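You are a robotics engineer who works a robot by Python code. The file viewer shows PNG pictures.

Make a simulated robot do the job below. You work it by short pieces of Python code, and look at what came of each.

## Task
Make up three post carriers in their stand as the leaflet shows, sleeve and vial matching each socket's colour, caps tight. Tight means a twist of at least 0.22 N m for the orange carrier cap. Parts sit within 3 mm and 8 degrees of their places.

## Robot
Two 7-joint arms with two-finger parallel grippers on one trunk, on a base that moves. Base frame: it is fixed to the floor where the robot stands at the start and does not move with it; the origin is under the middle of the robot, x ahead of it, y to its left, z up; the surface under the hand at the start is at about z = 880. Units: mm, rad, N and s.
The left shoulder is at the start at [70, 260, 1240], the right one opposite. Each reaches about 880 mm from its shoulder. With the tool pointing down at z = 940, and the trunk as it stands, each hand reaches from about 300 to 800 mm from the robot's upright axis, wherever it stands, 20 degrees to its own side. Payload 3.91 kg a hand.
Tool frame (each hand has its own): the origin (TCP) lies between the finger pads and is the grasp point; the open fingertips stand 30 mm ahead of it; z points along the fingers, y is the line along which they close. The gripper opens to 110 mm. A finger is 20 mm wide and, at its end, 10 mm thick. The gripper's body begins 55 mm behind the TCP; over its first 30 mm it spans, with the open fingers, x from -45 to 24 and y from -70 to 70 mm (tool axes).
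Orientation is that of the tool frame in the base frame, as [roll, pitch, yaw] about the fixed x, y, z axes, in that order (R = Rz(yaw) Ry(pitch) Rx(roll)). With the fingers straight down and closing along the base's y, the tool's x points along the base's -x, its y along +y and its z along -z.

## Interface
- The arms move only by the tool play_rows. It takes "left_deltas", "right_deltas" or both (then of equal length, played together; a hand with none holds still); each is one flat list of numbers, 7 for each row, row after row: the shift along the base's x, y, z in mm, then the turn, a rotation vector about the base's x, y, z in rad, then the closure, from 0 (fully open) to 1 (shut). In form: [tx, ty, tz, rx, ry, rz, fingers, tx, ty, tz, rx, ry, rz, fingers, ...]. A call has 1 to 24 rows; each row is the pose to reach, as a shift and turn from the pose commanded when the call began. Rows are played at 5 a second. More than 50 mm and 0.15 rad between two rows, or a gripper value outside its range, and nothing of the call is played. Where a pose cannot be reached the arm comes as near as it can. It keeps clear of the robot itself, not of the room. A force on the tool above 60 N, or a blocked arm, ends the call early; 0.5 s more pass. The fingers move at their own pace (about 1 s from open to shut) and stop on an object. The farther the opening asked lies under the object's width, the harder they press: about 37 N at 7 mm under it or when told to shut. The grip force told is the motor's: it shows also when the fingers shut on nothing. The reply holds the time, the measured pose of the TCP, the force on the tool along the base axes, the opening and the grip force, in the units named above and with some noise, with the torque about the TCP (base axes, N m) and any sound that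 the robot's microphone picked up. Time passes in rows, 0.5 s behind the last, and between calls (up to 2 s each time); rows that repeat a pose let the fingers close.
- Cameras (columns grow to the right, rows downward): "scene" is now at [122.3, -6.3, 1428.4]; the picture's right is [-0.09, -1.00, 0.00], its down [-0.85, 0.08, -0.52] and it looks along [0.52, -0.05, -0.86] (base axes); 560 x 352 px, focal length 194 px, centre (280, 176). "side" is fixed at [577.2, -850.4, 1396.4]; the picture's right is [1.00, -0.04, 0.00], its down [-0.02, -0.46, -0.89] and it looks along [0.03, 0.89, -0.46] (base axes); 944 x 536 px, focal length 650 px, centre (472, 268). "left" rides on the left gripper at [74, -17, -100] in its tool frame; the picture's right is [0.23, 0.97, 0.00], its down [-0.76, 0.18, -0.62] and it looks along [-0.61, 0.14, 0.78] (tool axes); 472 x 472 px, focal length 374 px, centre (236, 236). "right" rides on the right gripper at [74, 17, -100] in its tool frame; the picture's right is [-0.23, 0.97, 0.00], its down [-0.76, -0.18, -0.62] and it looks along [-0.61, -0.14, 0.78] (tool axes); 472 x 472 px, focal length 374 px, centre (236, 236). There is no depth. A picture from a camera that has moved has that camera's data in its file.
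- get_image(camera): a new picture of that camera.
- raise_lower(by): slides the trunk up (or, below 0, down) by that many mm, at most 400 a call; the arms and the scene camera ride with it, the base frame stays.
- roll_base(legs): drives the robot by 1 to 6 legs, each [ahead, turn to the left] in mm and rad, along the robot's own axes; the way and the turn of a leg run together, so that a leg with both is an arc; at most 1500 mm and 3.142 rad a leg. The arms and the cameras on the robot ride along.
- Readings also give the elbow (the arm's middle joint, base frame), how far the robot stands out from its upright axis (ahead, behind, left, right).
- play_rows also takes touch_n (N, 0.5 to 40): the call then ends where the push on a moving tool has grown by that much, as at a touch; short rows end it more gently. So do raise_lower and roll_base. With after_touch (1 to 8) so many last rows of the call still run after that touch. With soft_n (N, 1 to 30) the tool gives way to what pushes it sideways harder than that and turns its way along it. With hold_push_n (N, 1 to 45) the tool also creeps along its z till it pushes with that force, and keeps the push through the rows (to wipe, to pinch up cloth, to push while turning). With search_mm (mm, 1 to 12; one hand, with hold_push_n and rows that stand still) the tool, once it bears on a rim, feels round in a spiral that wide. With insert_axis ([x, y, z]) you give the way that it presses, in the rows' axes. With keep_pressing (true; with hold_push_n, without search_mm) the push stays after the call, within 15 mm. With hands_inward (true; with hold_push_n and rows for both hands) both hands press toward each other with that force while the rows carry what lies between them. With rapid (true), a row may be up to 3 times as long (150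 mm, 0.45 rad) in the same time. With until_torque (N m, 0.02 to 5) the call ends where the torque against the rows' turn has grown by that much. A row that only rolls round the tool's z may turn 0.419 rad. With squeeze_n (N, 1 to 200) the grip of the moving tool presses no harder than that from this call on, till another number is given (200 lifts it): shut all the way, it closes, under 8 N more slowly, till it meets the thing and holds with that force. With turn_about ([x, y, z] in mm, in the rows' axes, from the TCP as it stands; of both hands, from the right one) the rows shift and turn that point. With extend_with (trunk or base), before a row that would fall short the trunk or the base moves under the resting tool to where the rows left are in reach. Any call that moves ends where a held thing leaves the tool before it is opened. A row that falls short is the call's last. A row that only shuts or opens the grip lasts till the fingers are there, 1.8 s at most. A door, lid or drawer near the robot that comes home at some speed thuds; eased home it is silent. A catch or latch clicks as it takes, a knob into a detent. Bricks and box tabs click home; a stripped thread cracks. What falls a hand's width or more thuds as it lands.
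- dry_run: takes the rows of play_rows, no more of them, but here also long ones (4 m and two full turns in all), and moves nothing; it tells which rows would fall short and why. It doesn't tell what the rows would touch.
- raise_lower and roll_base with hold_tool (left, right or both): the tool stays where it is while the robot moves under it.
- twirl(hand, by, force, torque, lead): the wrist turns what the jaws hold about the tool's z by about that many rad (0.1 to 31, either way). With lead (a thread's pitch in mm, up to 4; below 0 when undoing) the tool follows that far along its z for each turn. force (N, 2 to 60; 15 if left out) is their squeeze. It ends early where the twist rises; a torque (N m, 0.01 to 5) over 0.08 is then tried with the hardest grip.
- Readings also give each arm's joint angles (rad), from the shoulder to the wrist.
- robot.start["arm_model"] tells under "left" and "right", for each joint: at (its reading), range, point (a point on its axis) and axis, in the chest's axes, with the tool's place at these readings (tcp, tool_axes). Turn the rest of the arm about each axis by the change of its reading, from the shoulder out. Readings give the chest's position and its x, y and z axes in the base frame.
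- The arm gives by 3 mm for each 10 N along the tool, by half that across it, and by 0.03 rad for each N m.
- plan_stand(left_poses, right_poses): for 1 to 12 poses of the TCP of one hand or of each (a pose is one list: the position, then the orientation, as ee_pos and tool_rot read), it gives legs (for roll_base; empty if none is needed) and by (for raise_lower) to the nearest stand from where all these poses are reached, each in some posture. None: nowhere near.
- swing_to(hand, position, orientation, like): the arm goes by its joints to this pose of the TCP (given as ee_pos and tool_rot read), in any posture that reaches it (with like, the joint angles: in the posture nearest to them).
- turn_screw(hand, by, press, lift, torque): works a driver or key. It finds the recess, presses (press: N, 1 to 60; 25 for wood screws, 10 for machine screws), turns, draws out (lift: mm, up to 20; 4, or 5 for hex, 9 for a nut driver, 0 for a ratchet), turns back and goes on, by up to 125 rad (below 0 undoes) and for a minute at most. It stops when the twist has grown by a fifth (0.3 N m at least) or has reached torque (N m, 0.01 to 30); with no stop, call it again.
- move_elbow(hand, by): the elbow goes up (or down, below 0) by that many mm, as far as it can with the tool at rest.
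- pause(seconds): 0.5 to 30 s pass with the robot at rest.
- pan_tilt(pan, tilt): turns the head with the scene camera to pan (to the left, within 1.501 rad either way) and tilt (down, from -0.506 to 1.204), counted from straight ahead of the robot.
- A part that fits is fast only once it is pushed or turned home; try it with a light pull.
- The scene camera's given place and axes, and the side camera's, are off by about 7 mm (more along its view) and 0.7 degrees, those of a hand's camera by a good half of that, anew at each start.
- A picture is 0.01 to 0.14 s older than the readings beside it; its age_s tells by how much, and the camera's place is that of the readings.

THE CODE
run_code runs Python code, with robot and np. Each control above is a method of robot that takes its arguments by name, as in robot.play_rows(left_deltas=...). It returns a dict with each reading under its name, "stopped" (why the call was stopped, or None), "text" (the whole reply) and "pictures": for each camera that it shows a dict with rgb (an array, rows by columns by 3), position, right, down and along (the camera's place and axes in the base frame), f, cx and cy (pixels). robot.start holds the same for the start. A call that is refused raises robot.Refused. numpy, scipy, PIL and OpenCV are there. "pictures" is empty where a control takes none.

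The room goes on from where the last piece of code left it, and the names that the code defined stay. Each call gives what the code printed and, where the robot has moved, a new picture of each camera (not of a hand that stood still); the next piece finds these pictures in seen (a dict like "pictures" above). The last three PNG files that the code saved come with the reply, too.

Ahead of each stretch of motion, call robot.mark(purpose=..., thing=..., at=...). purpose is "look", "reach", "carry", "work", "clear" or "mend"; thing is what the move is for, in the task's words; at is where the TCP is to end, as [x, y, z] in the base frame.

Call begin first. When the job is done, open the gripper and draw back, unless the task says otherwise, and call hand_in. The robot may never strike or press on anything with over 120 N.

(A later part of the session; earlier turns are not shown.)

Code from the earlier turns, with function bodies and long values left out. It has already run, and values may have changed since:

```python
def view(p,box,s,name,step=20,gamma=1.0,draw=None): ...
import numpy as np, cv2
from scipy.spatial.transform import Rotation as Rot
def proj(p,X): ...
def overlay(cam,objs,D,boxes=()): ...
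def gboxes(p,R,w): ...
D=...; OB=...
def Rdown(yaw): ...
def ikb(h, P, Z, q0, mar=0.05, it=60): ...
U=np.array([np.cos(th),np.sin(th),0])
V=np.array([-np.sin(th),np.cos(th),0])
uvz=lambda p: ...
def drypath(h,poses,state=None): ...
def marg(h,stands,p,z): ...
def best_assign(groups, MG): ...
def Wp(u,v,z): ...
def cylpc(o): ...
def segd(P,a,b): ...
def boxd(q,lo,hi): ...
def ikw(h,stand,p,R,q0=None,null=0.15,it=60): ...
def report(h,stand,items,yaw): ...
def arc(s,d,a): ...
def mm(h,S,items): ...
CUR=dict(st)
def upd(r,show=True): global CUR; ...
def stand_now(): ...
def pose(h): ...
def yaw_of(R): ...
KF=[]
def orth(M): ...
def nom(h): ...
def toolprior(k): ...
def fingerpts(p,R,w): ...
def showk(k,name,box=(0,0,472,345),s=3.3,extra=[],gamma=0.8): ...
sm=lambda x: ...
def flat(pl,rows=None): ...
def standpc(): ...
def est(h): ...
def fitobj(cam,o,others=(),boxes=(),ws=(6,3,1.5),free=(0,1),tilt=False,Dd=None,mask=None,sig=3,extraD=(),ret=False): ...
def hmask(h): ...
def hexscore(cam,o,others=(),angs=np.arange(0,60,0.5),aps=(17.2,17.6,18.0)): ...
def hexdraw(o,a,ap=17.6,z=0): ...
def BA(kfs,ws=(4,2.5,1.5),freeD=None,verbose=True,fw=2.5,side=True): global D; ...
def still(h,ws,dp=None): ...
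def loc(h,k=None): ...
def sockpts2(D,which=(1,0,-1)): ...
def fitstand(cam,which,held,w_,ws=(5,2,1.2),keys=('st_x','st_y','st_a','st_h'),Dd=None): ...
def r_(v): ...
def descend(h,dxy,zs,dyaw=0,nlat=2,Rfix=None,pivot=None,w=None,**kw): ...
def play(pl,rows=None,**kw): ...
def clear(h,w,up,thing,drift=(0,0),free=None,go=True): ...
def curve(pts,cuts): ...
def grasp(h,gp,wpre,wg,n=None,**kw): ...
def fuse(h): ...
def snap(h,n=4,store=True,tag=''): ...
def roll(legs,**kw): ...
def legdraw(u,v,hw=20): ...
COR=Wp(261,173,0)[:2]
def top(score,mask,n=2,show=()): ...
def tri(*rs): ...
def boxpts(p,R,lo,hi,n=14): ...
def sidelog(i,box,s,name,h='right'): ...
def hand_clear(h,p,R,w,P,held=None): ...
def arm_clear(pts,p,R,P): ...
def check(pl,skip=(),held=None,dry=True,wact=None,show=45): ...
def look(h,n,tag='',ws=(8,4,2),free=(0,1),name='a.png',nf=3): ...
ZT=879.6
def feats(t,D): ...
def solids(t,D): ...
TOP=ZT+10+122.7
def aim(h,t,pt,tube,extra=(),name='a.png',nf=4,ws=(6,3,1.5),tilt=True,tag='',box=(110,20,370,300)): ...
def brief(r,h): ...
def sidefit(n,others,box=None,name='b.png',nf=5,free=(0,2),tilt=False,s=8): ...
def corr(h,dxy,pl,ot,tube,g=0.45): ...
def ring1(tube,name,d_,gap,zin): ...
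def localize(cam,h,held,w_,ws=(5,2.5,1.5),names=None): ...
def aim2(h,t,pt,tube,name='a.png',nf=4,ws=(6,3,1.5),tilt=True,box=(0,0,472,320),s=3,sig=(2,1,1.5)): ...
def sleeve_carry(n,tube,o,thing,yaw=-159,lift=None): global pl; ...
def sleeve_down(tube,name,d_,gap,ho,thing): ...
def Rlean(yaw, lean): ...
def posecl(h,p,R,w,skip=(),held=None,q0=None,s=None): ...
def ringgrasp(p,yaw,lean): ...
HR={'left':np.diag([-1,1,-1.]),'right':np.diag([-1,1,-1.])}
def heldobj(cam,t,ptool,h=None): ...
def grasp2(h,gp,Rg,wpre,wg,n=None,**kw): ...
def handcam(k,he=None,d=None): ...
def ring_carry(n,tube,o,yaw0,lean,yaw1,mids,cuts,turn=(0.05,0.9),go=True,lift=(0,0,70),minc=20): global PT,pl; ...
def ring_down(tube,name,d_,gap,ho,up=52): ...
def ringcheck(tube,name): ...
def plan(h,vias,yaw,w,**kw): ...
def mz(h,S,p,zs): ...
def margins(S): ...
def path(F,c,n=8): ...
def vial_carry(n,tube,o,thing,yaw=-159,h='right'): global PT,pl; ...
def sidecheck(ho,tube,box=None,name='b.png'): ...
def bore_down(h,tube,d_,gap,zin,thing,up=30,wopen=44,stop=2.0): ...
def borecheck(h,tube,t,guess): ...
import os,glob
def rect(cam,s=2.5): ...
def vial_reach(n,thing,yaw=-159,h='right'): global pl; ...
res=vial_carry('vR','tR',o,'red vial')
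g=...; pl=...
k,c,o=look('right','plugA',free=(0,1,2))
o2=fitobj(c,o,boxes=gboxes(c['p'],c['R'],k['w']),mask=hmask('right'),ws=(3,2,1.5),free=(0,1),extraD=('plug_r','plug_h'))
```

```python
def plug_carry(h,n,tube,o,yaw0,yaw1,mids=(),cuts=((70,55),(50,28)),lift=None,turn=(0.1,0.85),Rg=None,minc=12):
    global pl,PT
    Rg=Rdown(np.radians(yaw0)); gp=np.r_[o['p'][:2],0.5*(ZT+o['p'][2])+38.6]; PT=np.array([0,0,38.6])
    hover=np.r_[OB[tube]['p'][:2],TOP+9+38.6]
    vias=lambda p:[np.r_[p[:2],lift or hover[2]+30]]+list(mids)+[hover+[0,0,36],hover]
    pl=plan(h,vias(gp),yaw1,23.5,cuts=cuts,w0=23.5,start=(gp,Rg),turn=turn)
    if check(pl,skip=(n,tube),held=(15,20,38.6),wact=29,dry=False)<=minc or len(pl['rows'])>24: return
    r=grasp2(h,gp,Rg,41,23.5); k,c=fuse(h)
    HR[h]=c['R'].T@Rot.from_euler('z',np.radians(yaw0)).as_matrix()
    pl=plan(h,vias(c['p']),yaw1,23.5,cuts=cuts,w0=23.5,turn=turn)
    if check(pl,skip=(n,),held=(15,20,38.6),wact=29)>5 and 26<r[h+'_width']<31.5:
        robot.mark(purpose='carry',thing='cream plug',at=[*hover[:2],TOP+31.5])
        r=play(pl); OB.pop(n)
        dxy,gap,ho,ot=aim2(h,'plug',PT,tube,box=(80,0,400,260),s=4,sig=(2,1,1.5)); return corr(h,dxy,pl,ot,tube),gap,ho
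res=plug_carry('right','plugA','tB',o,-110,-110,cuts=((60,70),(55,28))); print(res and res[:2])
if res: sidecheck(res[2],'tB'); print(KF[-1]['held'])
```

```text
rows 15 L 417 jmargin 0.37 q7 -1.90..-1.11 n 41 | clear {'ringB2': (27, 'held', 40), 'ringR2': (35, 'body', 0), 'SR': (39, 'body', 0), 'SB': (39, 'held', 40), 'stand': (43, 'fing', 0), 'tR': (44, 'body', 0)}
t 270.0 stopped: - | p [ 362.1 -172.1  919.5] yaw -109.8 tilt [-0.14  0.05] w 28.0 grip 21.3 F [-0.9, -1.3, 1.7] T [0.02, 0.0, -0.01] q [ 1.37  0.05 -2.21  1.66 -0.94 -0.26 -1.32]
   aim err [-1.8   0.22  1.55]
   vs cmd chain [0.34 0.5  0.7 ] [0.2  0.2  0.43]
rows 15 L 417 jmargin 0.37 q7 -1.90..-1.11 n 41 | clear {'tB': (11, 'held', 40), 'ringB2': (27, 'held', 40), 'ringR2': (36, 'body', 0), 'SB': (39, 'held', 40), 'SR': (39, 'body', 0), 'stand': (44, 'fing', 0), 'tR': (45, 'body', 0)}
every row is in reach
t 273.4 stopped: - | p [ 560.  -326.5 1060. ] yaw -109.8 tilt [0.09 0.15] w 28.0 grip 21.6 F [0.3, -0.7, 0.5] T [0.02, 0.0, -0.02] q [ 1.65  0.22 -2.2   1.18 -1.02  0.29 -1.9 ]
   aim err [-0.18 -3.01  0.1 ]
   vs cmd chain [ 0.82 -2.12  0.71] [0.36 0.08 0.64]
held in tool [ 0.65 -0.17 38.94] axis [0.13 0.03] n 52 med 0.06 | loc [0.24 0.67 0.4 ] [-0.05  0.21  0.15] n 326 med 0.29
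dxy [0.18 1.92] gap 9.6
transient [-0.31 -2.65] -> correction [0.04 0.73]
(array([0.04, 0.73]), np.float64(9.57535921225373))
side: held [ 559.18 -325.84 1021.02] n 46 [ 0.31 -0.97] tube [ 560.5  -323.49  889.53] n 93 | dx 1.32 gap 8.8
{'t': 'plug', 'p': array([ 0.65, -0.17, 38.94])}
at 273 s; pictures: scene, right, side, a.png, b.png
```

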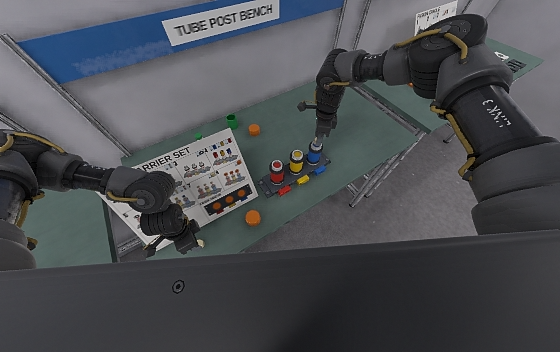

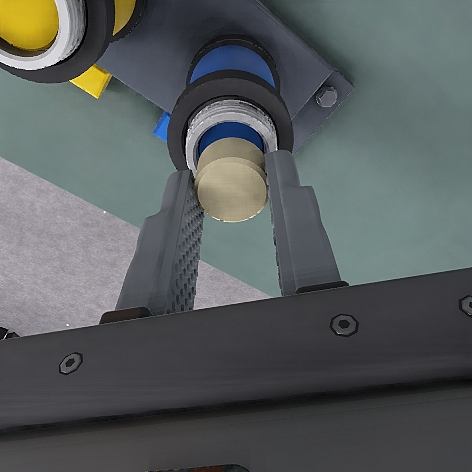

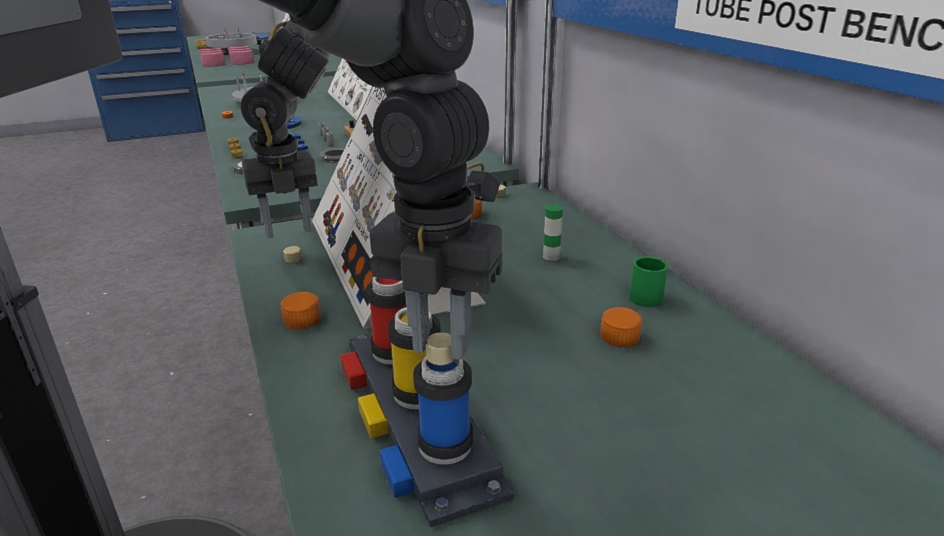

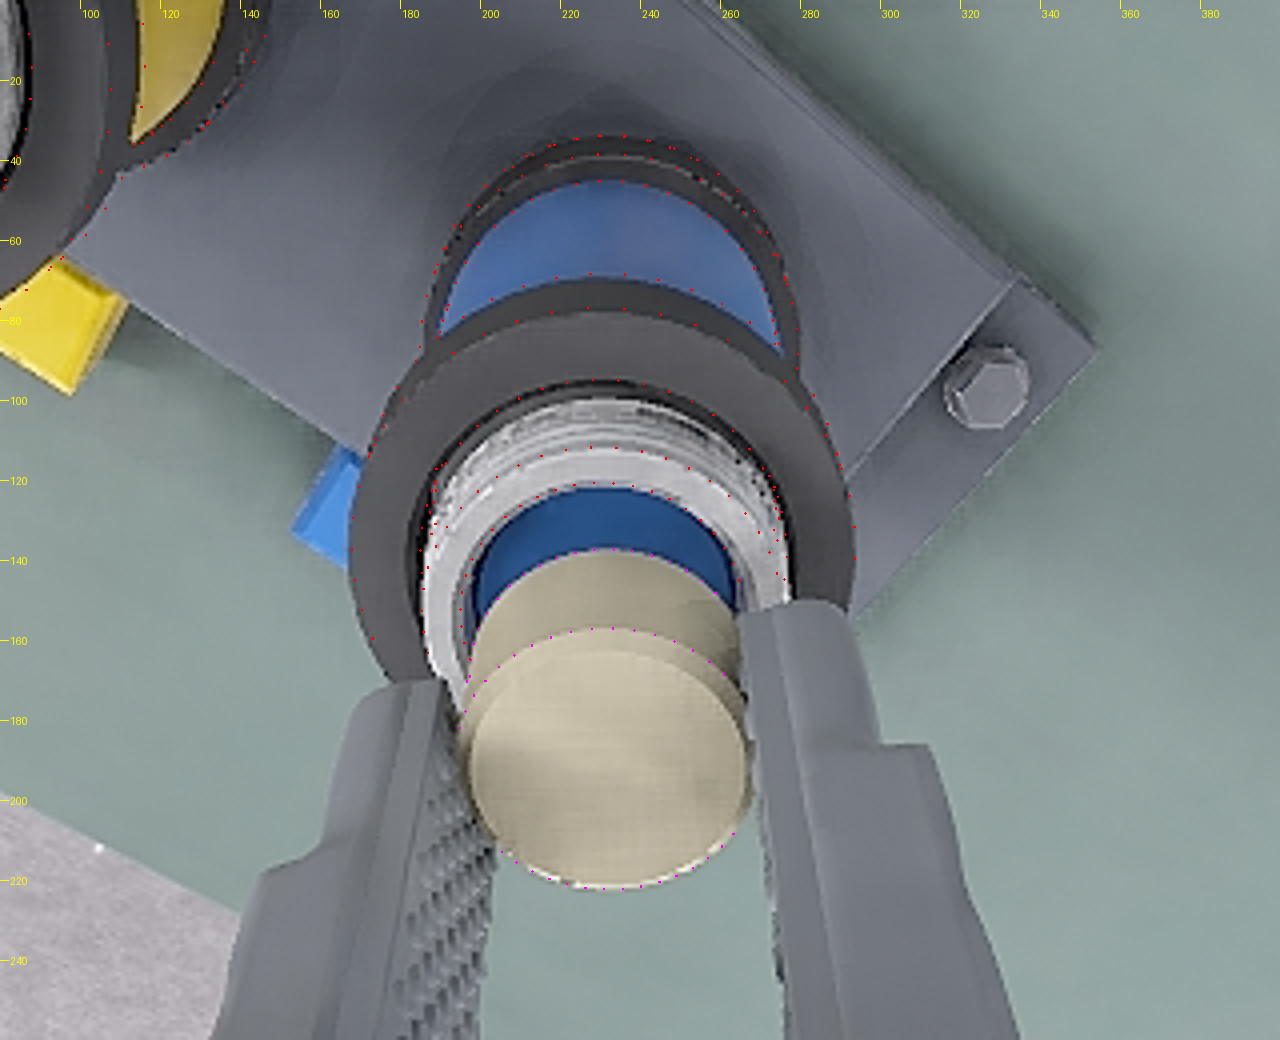

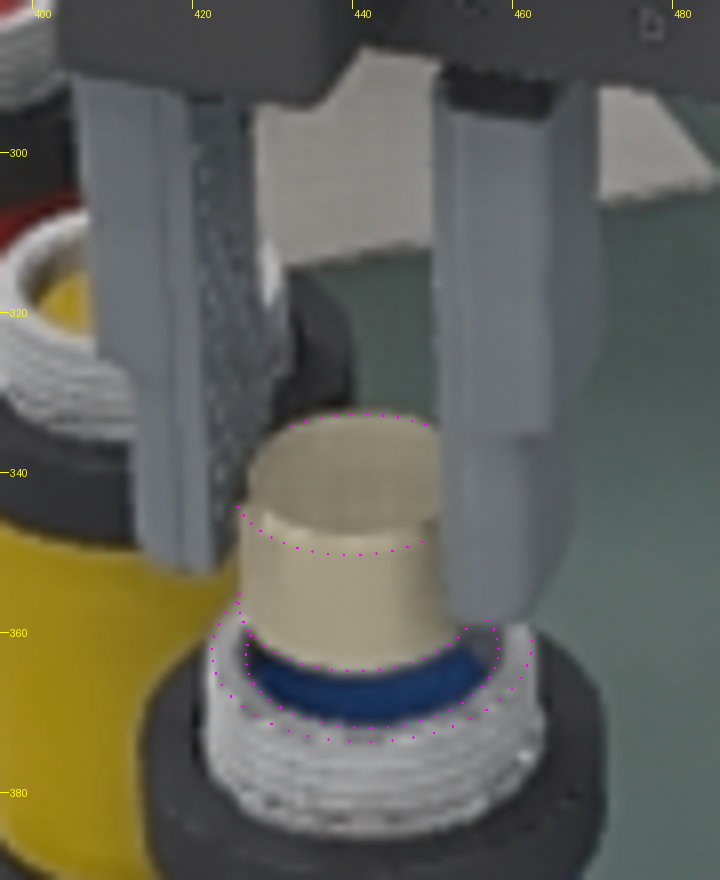

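```python
def plug_down(h,tube,name,d_,gap,up=42):
    tot=gap+6.8
    zs=[gap*0.2,gap*0.5,gap-1.5,gap+1,gap+3.5,tot-1,tot+0.7,tot+2,tot+3.2]
    z_before=est(h)[0][2]; r=descend(h,d_,zs,touch_n=3)
    k,c=fuse(h); went=z_before-c['p'][2]; print('went down %.1f of %.1f; tips over rim %.1f'%(went,tot,c['p'][2]-30-TOP))
    if went<tot-3.5: return False
    clear(h,44,up,'cream plug'); OB[name]=dict(t='plug',p=OB[tube]['p']+[0,0,115.8],dz=125.8); return True
def plugcheck(h,tube,name):
    k=snap(h,4,tag='over '+name); c=loc(h); bx=gboxes(c['p'],c['R'],k['w'])
    oth=[OB[n] for n in OB if (n[0] in 'S' or n.startswith('ring'))]
    ot=fitobj(c,OB[tube],others=oth+[OB[name]],boxes=bx,mask=hmask(h),ws=(4,2.5,1.5),free=(0,1,2)); print('tube',ot['p']-OB[tube]['p'],ot['rms'])
    o=fitobj(c,dict(OB[name],p=ot['p']+[0,0,115.8]),others=[ot],boxes=bx,ws=(4,2,1.5),free=(0,1,2),sig=(0.5,0.5,3)); print('plug rel',o['p']-ot['p'],o['rms'],o['n'])
    q=proj(c,ot['p']+[0,0,122.7]).astype(int).ravel()
    view(c,(q[0]-70,q[1]-65,q[0]+70,q[1]+65),6,'a.png',gamma=0.8,draw=overlay(c,[o,ot],D,bx)[:1])
if plug_down('right','tB','PB',np.array([0.5,1.2]),res[1]):
    plugcheck('right','tB','PB')
    o_=sidefit('PB',['tB','ringB2'],(405,320,485,400),s=9)
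```

```text
t 275.3 stopped: stopped in row 7 (right hand): the force on the tool changed by as much as was asked; the comma | p [ 560.7 -325.  1046.3] yaw -109.9 tilt [0.2  0.11] w 28.0 grip 22.2 F [-1.0, 0.2, 0.5] T [0.01, 0.0, 0.01] q [ 1.63  0.2  -2.2   1.16 -1.    0.29 -1.91]
   aim err [0.21 0.37 5.86]
went down 13.8 of 16.4; tips over rim 3.9
t 276.9 stopped: - | p [ 560.4 -322.9 1087.3] yaw -109.9 tilt [0.31 0.07] w 44.3 grip 0.1 F [-0.1, 0.0, 0.1] T [-0.01, -0.01, 0.01] q [ 1.7   0.22 -2.18  1.22 -1.06  0.31 -1.89]
   aim err [-0.88  1.77 -0.95]
   vs cmd chain [-0.3  2.1 -1. ] [-0.04 -0.11 -0.  ]
tube [1.96 0.88 3.65] 0.5970737137047376
plug rel [ -0.2   -0.84 115.29] 0.16913681290866986 76
side fit PB d [0.77 0.   2.84] z 1008.1 n 55 med 0.20
at 277 s; pictures: scene, right, side, a.png, b.png
```

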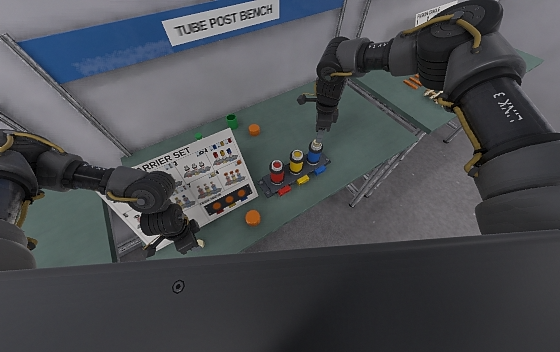

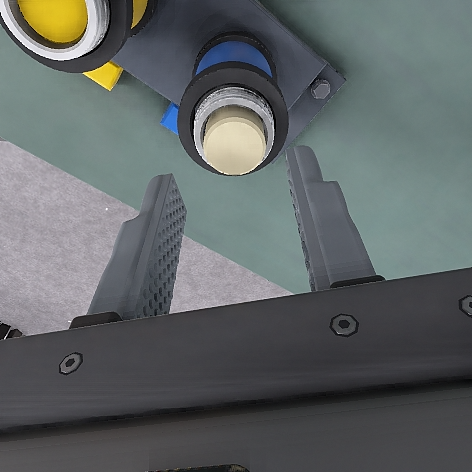

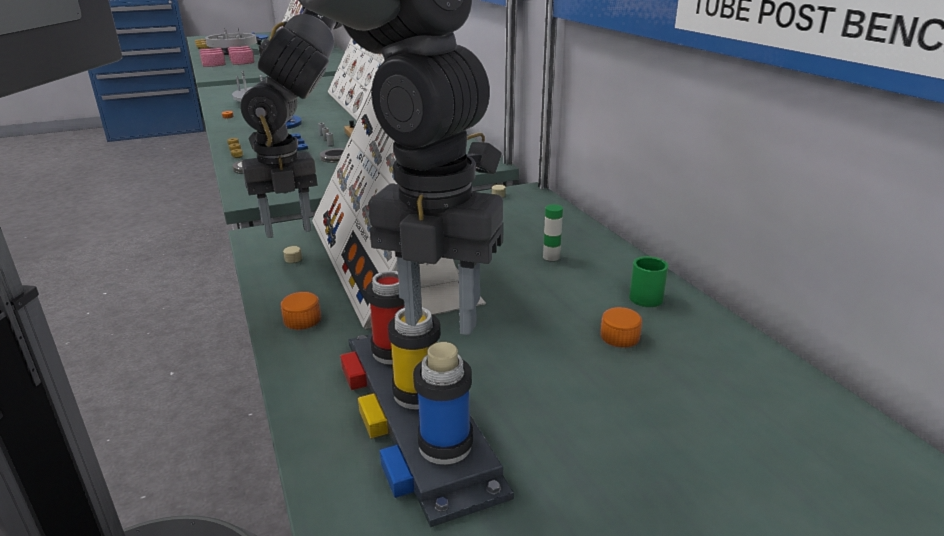

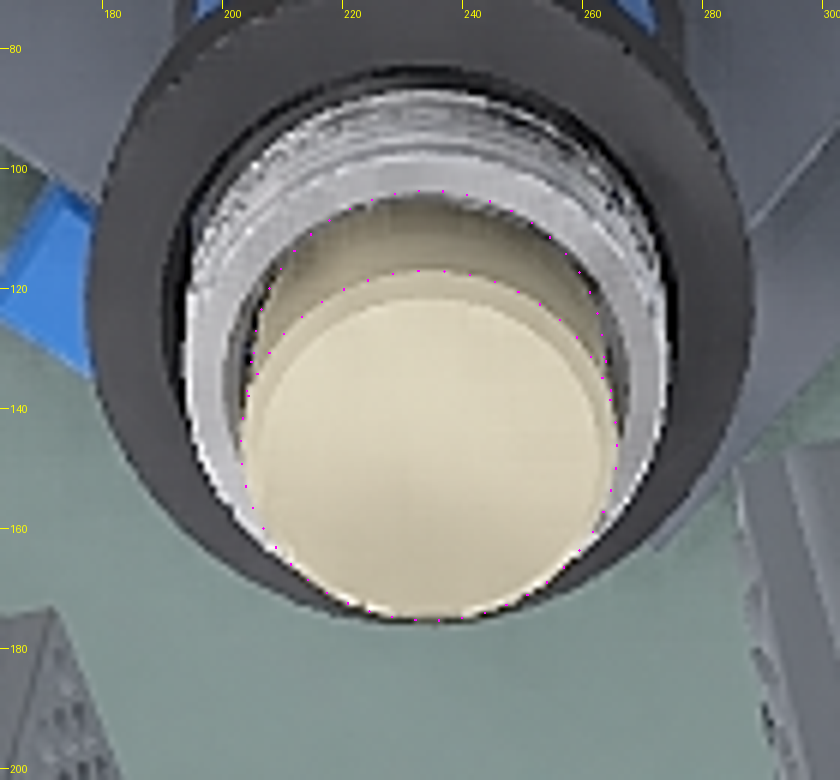

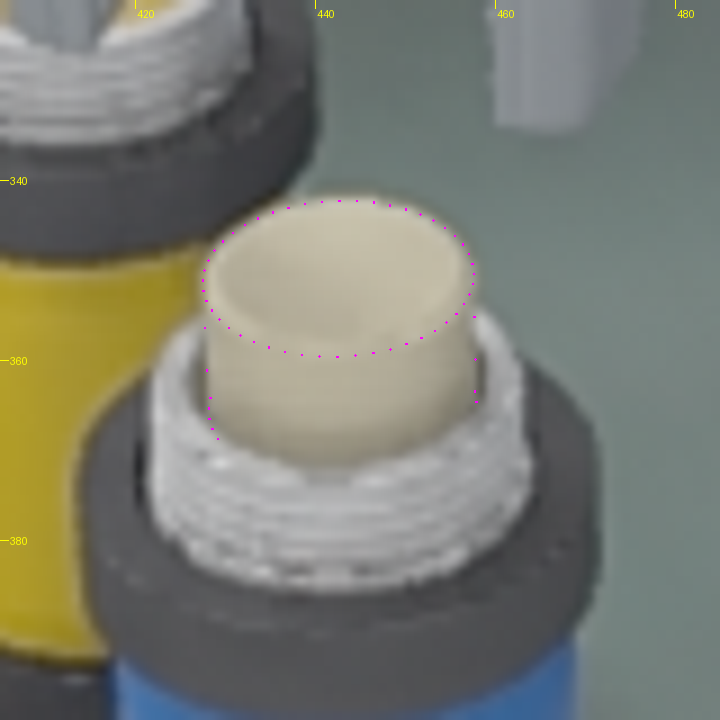

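```python
OB['PB']['p']=OB['tB']['p']+[0,0,117.8]
g=np.r_[OB['capA']['p'][:2],ZT+37]; fuse('right'); p0=est('right')[0]
pl=plan('right',[np.r_[g[:2],p0[2]-5],g+[0,0,42]],-110,76,cuts=((130,85),),turn=(0.05,0.75),wwin=(0.2,0.8))
print(check(pl))
print(posecl('right',g,Rdown(np.radians(-110)),66,skip=('capA',),q0=np.array(CUR['right_joint angles']))[:4])
N=np.array(stand_now())
cands=np.array([(0,0,d,a) for d in np.arange(90,200,5.) for a in np.radians(np.arange(-34,-10,1.))])
PP=np.array([path(N,c) for c in cands]); dc=np.hypot(PP[:,:,0]-COR[0],PP[:,:,1]-COR[1]).min(1); uu=(PP[:,:,:2]@U[:2]).max(1)
ok=(dc>350)&(uu<60); C=cands[ok]; E=PP[ok,-1]; dc=dc[ok]; M=margins(E)
parts=[M['left','plugC'],M['left','capC'],M['left','capB'],M['left','tR'],M['left','tY'],M['right','tB']]
tot=np.min(parts,0)
for j in np.argsort(-tot)[:4]: print(C[j,2],np.degrees(C[j,3]).round(),np.round(E[j,:2]),np.degrees(E[j,2]).round(1),'cor %.0f'%dc[j],np.round([p_[j] for p_ in parts]))
F2=E[np.argmax(tot)]
for yw in(-60,-90,-110):
    q0=np.array(CUR['right_joint angles'])
    print(yw,np.round(posecl('right',np.r_[OB['tB']['p'][:2],1045],Rdown(np.radians(yw)),54,q0=q0,s=F2)[0],2))
print(robot.start['arm_model']['right'][6] if isinstance(robot.start['arm_model']['right'],list) else robot.start['arm_model']['right'].keys())
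```

```text
rows 16 L 454 jmargin 0.10 q7 -1.89..-0.99 n 45 | clear {'capA': (22, 'fing', 44), 'PB': (32, 'fing', 4), 'tR': (43, 'fing', 21), 'tY': (44, 'fing', 14)}
every row is in reach
21.51626631893161
(array([ 1.22, -0.28, -2.04,  1.34, -1.14, -0.24, -1.28]), np.float64(1.742020913132879e-07), np.float64(0.12108062730522123), {})
145.0 -23.0 [ 103. -102.] -30.4 cor 357 [ 76. 194.  55.  53. 145.  61.]
140.0 -23.0 [  98. -100.] -30.4 cor 357 [ 74. 191.  51.  57. 149.  57.]
140.0 -24.0 [  97. -101.] -31.4 cor 358 [ 72. 190.  53.  51. 143.  49.]
145.0 -24.0 [ 102. -103.] -31.4 cor 357 [ 74. 191.  58.  47. 139.  52.]
Traceback (most recent call last):
  File "code113", line 16, in <module>
    print(yw,np.round(posecl('right',np.r_[OB['tB']['p'][:2],1045],Rdown(np.radians(yw)),54,q0=q0,s=F2)[0],2))
                      ~~~~~~^^^^^^^^^^^^^^^^^^^^^^^^^^^^^^^^^^^^^^^^^^^^^^^^^^^^^^^^^^^^^^^^^^^^^^^^^^^
  File "code77", line 7, in posecl
    s=s or stand_now()
      ^^^^^^^^^^^^^^^^
ValueError: The truth value of an array with more than one element is ambiguous. Use a.any() or a.all()
at 277 s; pictures: scene, side
```

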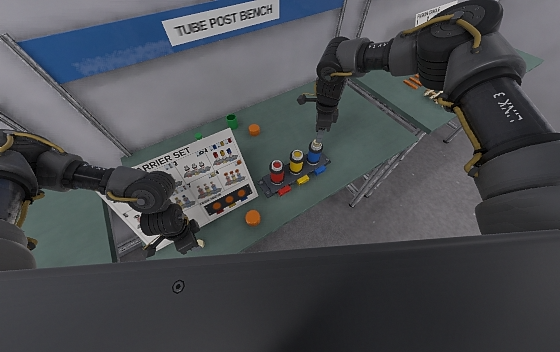

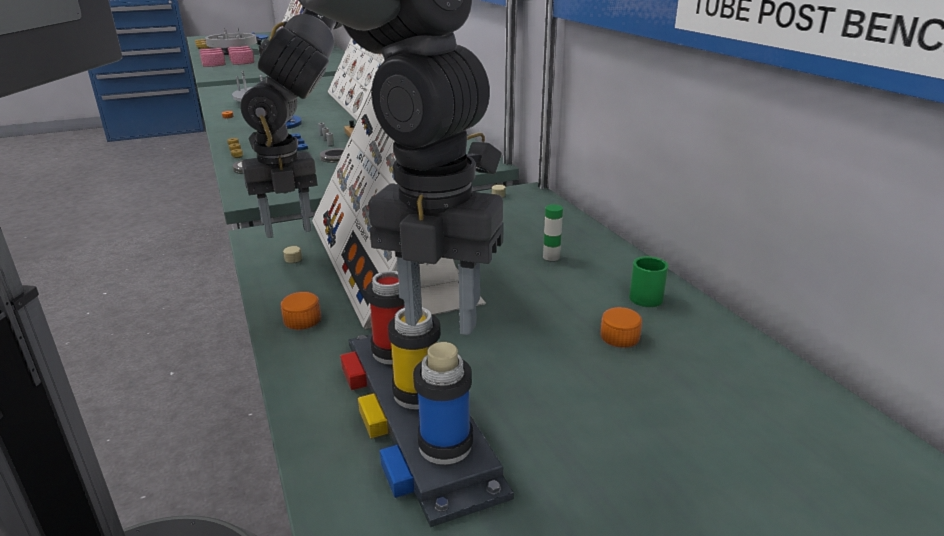

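```python
robot.mark(purpose='reach',thing='orange carrier cap',at=g.tolist())
r=play(pl)
k,c,o=look('right','capA',free=(0,1,2))
o2=fitobj(c,o,boxes=gboxes(c['p'],c['R'],k['w']),mask=hmask('right'),ws=(3,2,1.5),free=(0,1),extraD=('cap_r','cap_h')); print(o2['D'],o2['p'])
for yw in(-60,-90,-110):
    q0=np.array(CUR['right_joint angles'])
    print(yw,np.round(posecl('right',np.r_[OB['tB']['p'][:2],1045],Rdown(np.radians(yw)),54,q0=q0,s=tuple(F2))[0],2))
print(str(robot.start['arm_model']['right'])[:1500])
```

```text
t 280.6 stopped: - | p [345.1 -23.7 959.9] yaw -110.3 tilt [-0.11 -0.2 ] w 76.2 grip 0.1 F [-1.6, 0.4, 0.6] T [-0.03, 0.01, 0.04] q [ 1.37 -0.29 -2.06  1.48 -1.13 -0.15 -1.13]
   aim err [-1.25 -0.62  1.3 ]
   vs cmd chain [-0.75  1.12  0.03] [-0.26  0.07 -0.26]
capA [345.48 -23.44 879.69] n 76 med 0.19 vs map [-0.87 -0.36  0.25] in tool [ 0.95 -0.45 80.57]
{'cap_r': 27.04, 'cap_h': 30.79} [345.49 -23.39 879.69]
-60 [ 1.65 -0.22 -2.17  1.32 -0.99  0.22 -2.62]
-90 [ 1.61 -0.2  -2.1   1.3  -1.06  0.17 -2.14]
-110 [ 1.6  -0.19 -2.07  1.3  -1.09  0.16 -1.8 ]
{'at': [2.30104, 0.4934, -1.62525, 2.37068, -1.27549, 0.64944, -2.75204], 'range': [[-1.15192, 2.96706], [-0.40143, 2.56563], [-2.56563, 2.56563], [0.03491, 2.51327], [-1.46608, 1.46608], [-2.00713, 2.00713], [-3.00197, 3.00197]], 'point': [[69.8, -187.8, 0.1], [69.8, -260.2, 0.1], [144.3, -313.9, 66.8], [330.1, -412.1, 231.0], [306.5, -181.7, 196.4], [350.0, -163.8, 134.8], [350.1, -163.7, 79.8]], 'axis': [[0.0, -1.0, 0.0], [0.6672, 0.0, -0.7449], [0.6561, -0.4736, 0.5876], [-0.647, 0.048, 0.761], [0.7358, 0.3009, 0.6066], [-0.3795, 0.9252, 0.0015], [0.0016, 0.0022, -1.0]], 'slides': [False, False, False, False, False, False, False], 'tcp': [350.3, -163.4, -55.2], 'tool_axes': [[-1.0, 0.0002, -0.0016], [0.0002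, 1.0, 0.0022], [0.0016, 0.0022, -1.0]]}
at 281 s; pictures: scene, right, side, a.png
```

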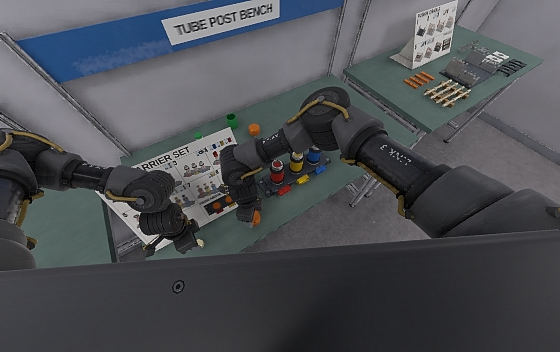

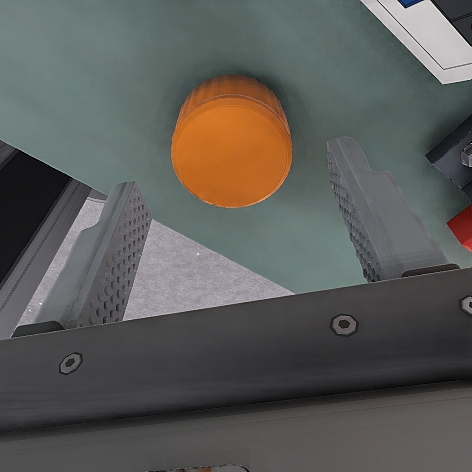

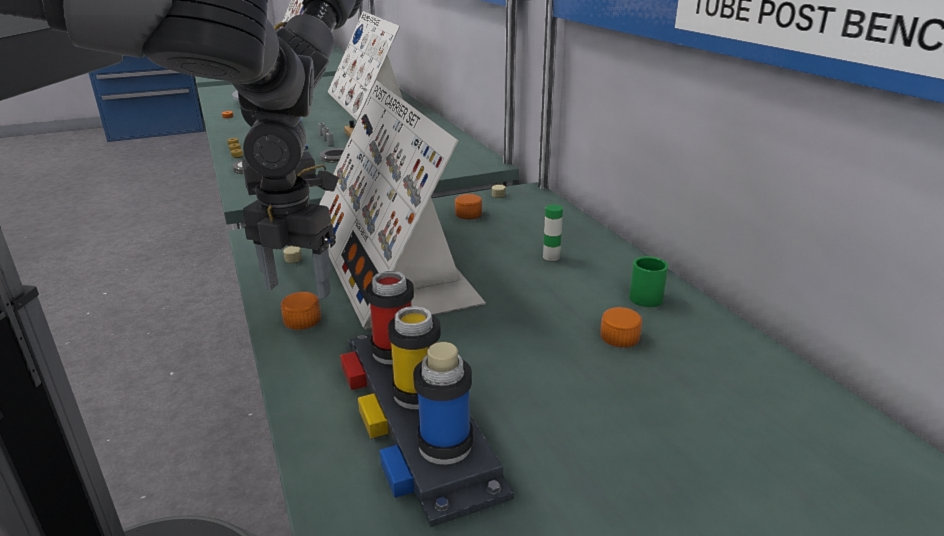

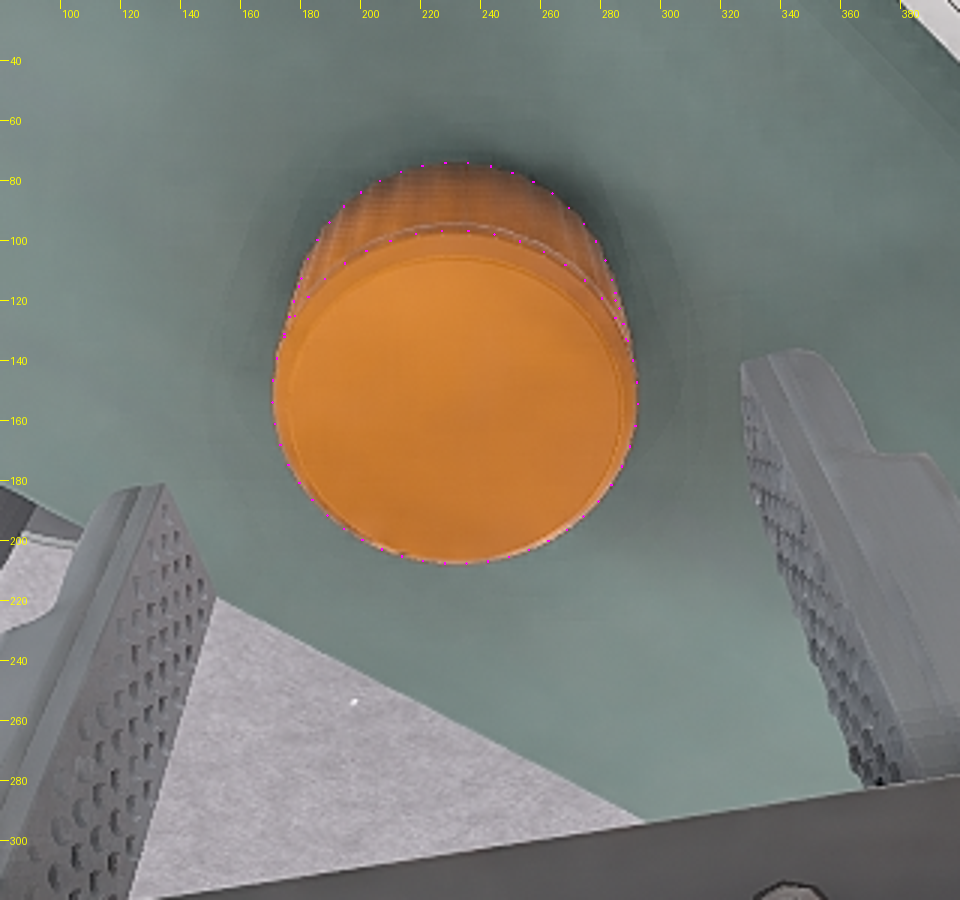

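```python
Rg=Rdown(np.radians(-110)); gp=np.r_[o['p'][:2],0.5*(ZT+o['p'][2])+36.5]
park=Wp(350,-610,1105)
vias=lambda p:[np.r_[p[:2],1075],park]
pl=plan('right',vias(gp),-65,47.5,cuts=((95,110),),w0=47.5,start=(gp,Rg),turn=(0.25,0.95))
if check(pl,skip=('capA',),held=(27,5,36.5),wact=53,dry=False)>15:
    r=grasp2('right',gp,Rg,66,47.5); k,c=fuse('right')
    HR['right']=c['R'].T@Rot.from_euler('z',np.radians(-110)).as_matrix()
    pl=plan('right',vias(c['p']),-65,47.5,cuts=((95,110),),w0=47.5,turn=(0.25,0.95))
    print(check(pl,skip=('capA',),held=(27,5,36.5),wact=53))
    bx=gboxes(c['p'],c['R'],k['w']); ho=fitobj(c,heldobj(c,'cap',[0,0,36.5]),boxes=bx,mask=hmask('right'),ws=(6,3,1.5),free=(0,1,2),tilt=True,sig=(2,1,1.5))
    print(c['R'].T@(ho['p']-c['p']),np.degrees(ho['R'][:2,2]),ho['rms'])
```

```text
rows 18 L 590 jmargin 0.13 q7 -2.84..-1.02 n 58 | clear {'PB': (44, 'held', 46)}
t 282.5 stopped: - | p [345.4 -22.1 914.8] yaw -110.2 tilt [-0.06  0.27] w 52.7 grip 26.0 F [-0.6, 0.3, 1.2] T [-0.02, 0.02, 0.0] q [ 1.22 -0.28 -2.05  1.34 -1.12 -0.24 -1.27]
   aim err [-0.08  1.34 -1.34]
   vs cmd chain [-0.11  2.04 -0.95] [ 0.03  0.14 -0.32]
rows 18 L 593 jmargin 0.13 q7 -2.83..-1.01 n 59 | clear {'PB': (44, 'held', 47)}
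every row is in reach
44.12026459180768
[-1.09 -0.21 35.98] [1.35 1.84] 0.24052643736540652
at 283 s; pictures: scene, right, side
```

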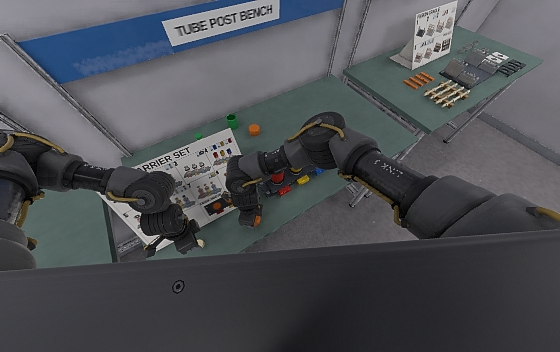

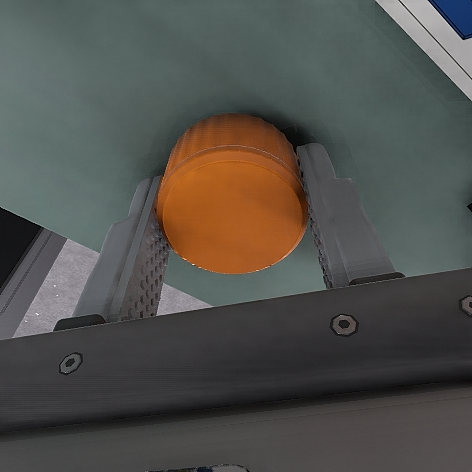

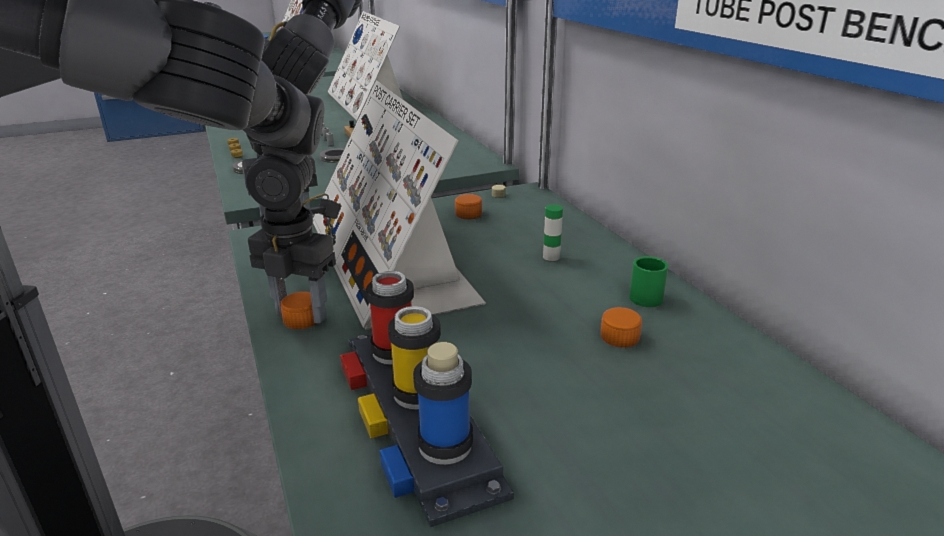

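```python
pl=plan('right',vias(est('right')[0]),-78,47.5,cuts=((95,110),),w0=47.5,turn=(0.25,0.95))
if check(pl,skip=('capA',),held=(27,5,36.5),wact=53)>20:
    robot.mark(purpose='carry',thing='orange carrier cap',at=park.tolist())
    r=play(pl); OB.pop('capA')
    k,c,o=look('left','plugB',free=(0,1,2))
    gp=np.r_[o['p'][:2],ZT+38.6]; hover=np.r_[OB['tR']['p'][:2],TOP+9+38.6]
    for lift,du in((1075,0),(1060,20)):
        pl=plan('left',[np.r_[gp[:2],lift]+U*du,hover+[0,0,36],hover],-85,23.5,cuts=((95,120),(60,28)),w0=23.5,start=(gp,Rdown(np.radians(-69))),turn=(0.1,0.85))
        check(pl,skip=('plugB','tR'),held=(15,20,38.6),wact=29,dry=False)
```

```text
rows 18 L 593 jmargin 0.13 q7 -2.64..-1.01 n 59 | clear {'PB': (44, 'held', 47)}
every row is in reach
t 286.6 stopped: - | p [ 543.6 -447.6 1105.5] yaw -78.0 tilt [0.26 0.05] w 52.7 grip 25.6 F [-0.2, 0.1, -0.3] T [0.0, 0.0, 0.01] q [ 1.76  0.46 -2.22  1.26 -1.07  0.33 -2.65]
   aim err [-1.6  -3.35  0.5 ]
   vs cmd chain [-1.7  -1.27 -0.54] [-0.04 -0.15 -0.3 ]
plugB [290.79 178.31 879.83] n 76 med 0.13 vs map [-0.2   0.5   0.39] in tool [ 0.95  1.38 82.77]
rows 17 L 523 jmargin 0.03 q7 1.69..2.24 n 52 | clear {'ringR2': (28, 'held', 51), 'leaf': (36, 'fing', 0), 'SR': (39, 'held', 51)}
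rows 17 L 509 jmargin 0.11 q7 1.69..2.14 n 50 | clear {'ringR2': (28, 'held', 49), 'leaf': (36, 'fing', 0), 'SR': (39, 'held', 49)}
at 287 s; pictures: scene, right, side, a.png
```

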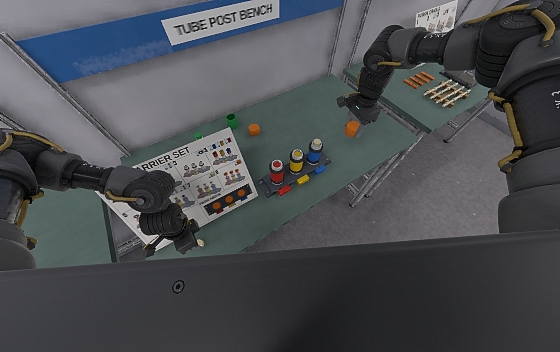

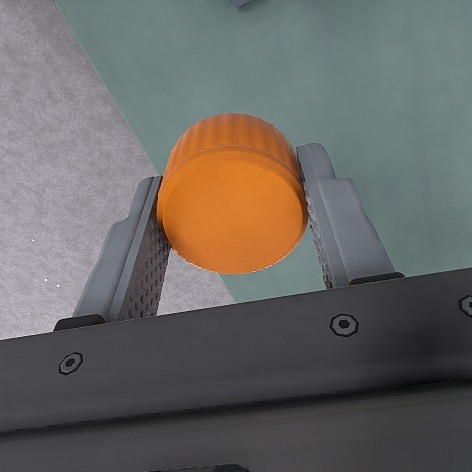

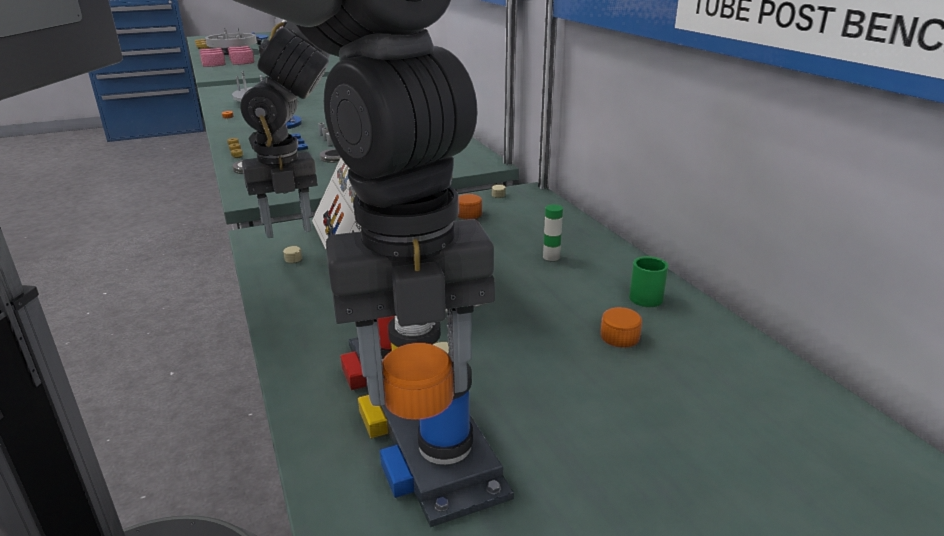

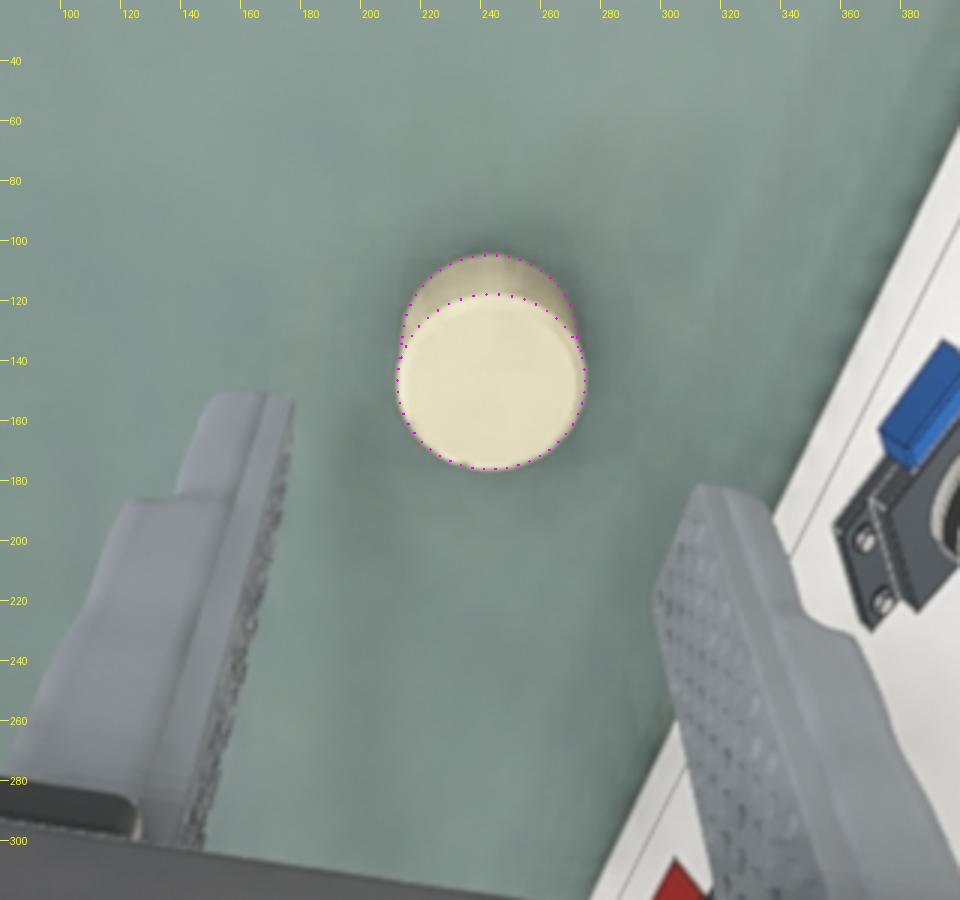

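```python
def plug_carry(h,n,tube,o,yaw0,yaw1,mids=(),cuts=((70,55),(50,28)),lift=(0,0,1090),turn=(0.1,0.85),minc=12,lean=0,zt=39.0):
    global pl,PT
    Rg=Rlean(yaw0,lean); Re=Rlean(yaw1,lean); pb=np.r_[o['p'][:2],0.5*(ZT+o['p'][2])]
    gp=pb+[0,0,zt-26]-Rg[:,2]*26; PT=Rg.T@(pb-gp)
    hover=np.r_[OB[tube]['p'][:2],TOP+9]-Re@PT
    vias=lambda p:[np.r_[p[:2],lift[2]]+U*lift[0]+V*lift[1]]+list(mids)+[hover+[0,0,36],hover]
    pl=plan(h,vias(gp),yaw1,23.5,cuts=cuts,w0=23.5,start=(gp,Rg),turn=turn,Rend=Re)
    if check(pl,skip=(n,tube),held=(15,20,zt),wact=29,dry=False)<=minc or len(pl['rows'])>24: return
    r=grasp2(h,gp,Rg,41,23.5); k,c=fuse(h)
    HR[h]=c['R'].T@Rot.from_euler('z',np.radians(yaw0)).as_matrix()
    Re=Rot.from_euler('z',np.radians(yaw1-yaw_of(c['R']))).as_matrix()@c['R']
    pl=plan(h,vias(c['p']),yaw1,23.5,cuts=cuts,w0=23.5,turn=turn,Rend=Re)
    if check(pl,skip=(n,),held=(15,20,zt),wact=29)>3 and 26<r[h+'_width']<31.5:
        robot.mark(purpose='carry',thing='cream plug',at=[*hover[:2],hover[2]-15])
        r=play(pl); OB.pop(n)
        dxy,gap,ho,ot=aim2(h,'plug',PT,tube,box=(80,0,400,260),s=4,sig=(2,1,1.5)); return corr(h,dxy,pl,ot,tube),gap,ho
res=plug_carry('left','plugB','tR',o,-69,-85,cuts=((95,120),(60,28)),lift=(22,0,1060)); print(res and res[:2])
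```

```text
rows 17 L 508 jmargin 0.11 q7 1.69..2.14 n 50 | clear {'ringR2': (28, 'held', 49), 'leaf': (36, 'fing', 0), 'SR': (39, 'held', 49)}
t 289.1 stopped: - | p [291.4 178.3 920.1] yaw -69.0 tilt [-0.25  0.09] w 27.8 grip 22.0 F [0.6, -0.3, -0.7] T [0.01, 0.0, -0.01] q [ 1.19  0.71 -2.13  2.16 -1.   -0.67  1.83]
   aim err [ 0.61 -0.01  1.39]
   vs cmd chain [-0.27  1.59  1.38] [-0.02  0.19  0.05]
rows 17 L 508 jmargin 0.11 q7 1.69..2.14 n 50 | clear {'tR': (11, 'held', 49), 'ringR2': (28, 'held', 49), 'leaf': (36, 'fing', 0), 'SR': (39, 'held', 49)}
every row is in reach
t 293.0 stopped: - | p [ 492.7 -148.1 1057.7] yaw -84.9 tilt [-0.14 -0.07] w 27.8 grip 21.7 F [-0.7, -0.7, 0.1] T [-0.01, -0.01, -0.01] q [ 1.58 -0.15 -1.99  1.21 -1.18  0.15  1.6 ]
   aim err [-0.39 -1.91 -2.6 ]
   vs cmd chain [-1.18  0.72 -1.31] [-0.19  0.11  0.17]
held in tool [-0.7  -0.14 38.3 ] axis [0.18 0.05] n 50 med 0.12 | loc [-0.13 -0.07  0.14] [ 0.03 -0.17 -0.36] n 270 med 0.27
dxy [0.5  2.32] gap 8.2
transient [-0.41 -1.58] -> correction [0.31 1.61]
(array([0.31, 1.61]), np.float64(8.229303327598146))
at 293 s; pictures: scene, left, side, a.png
```

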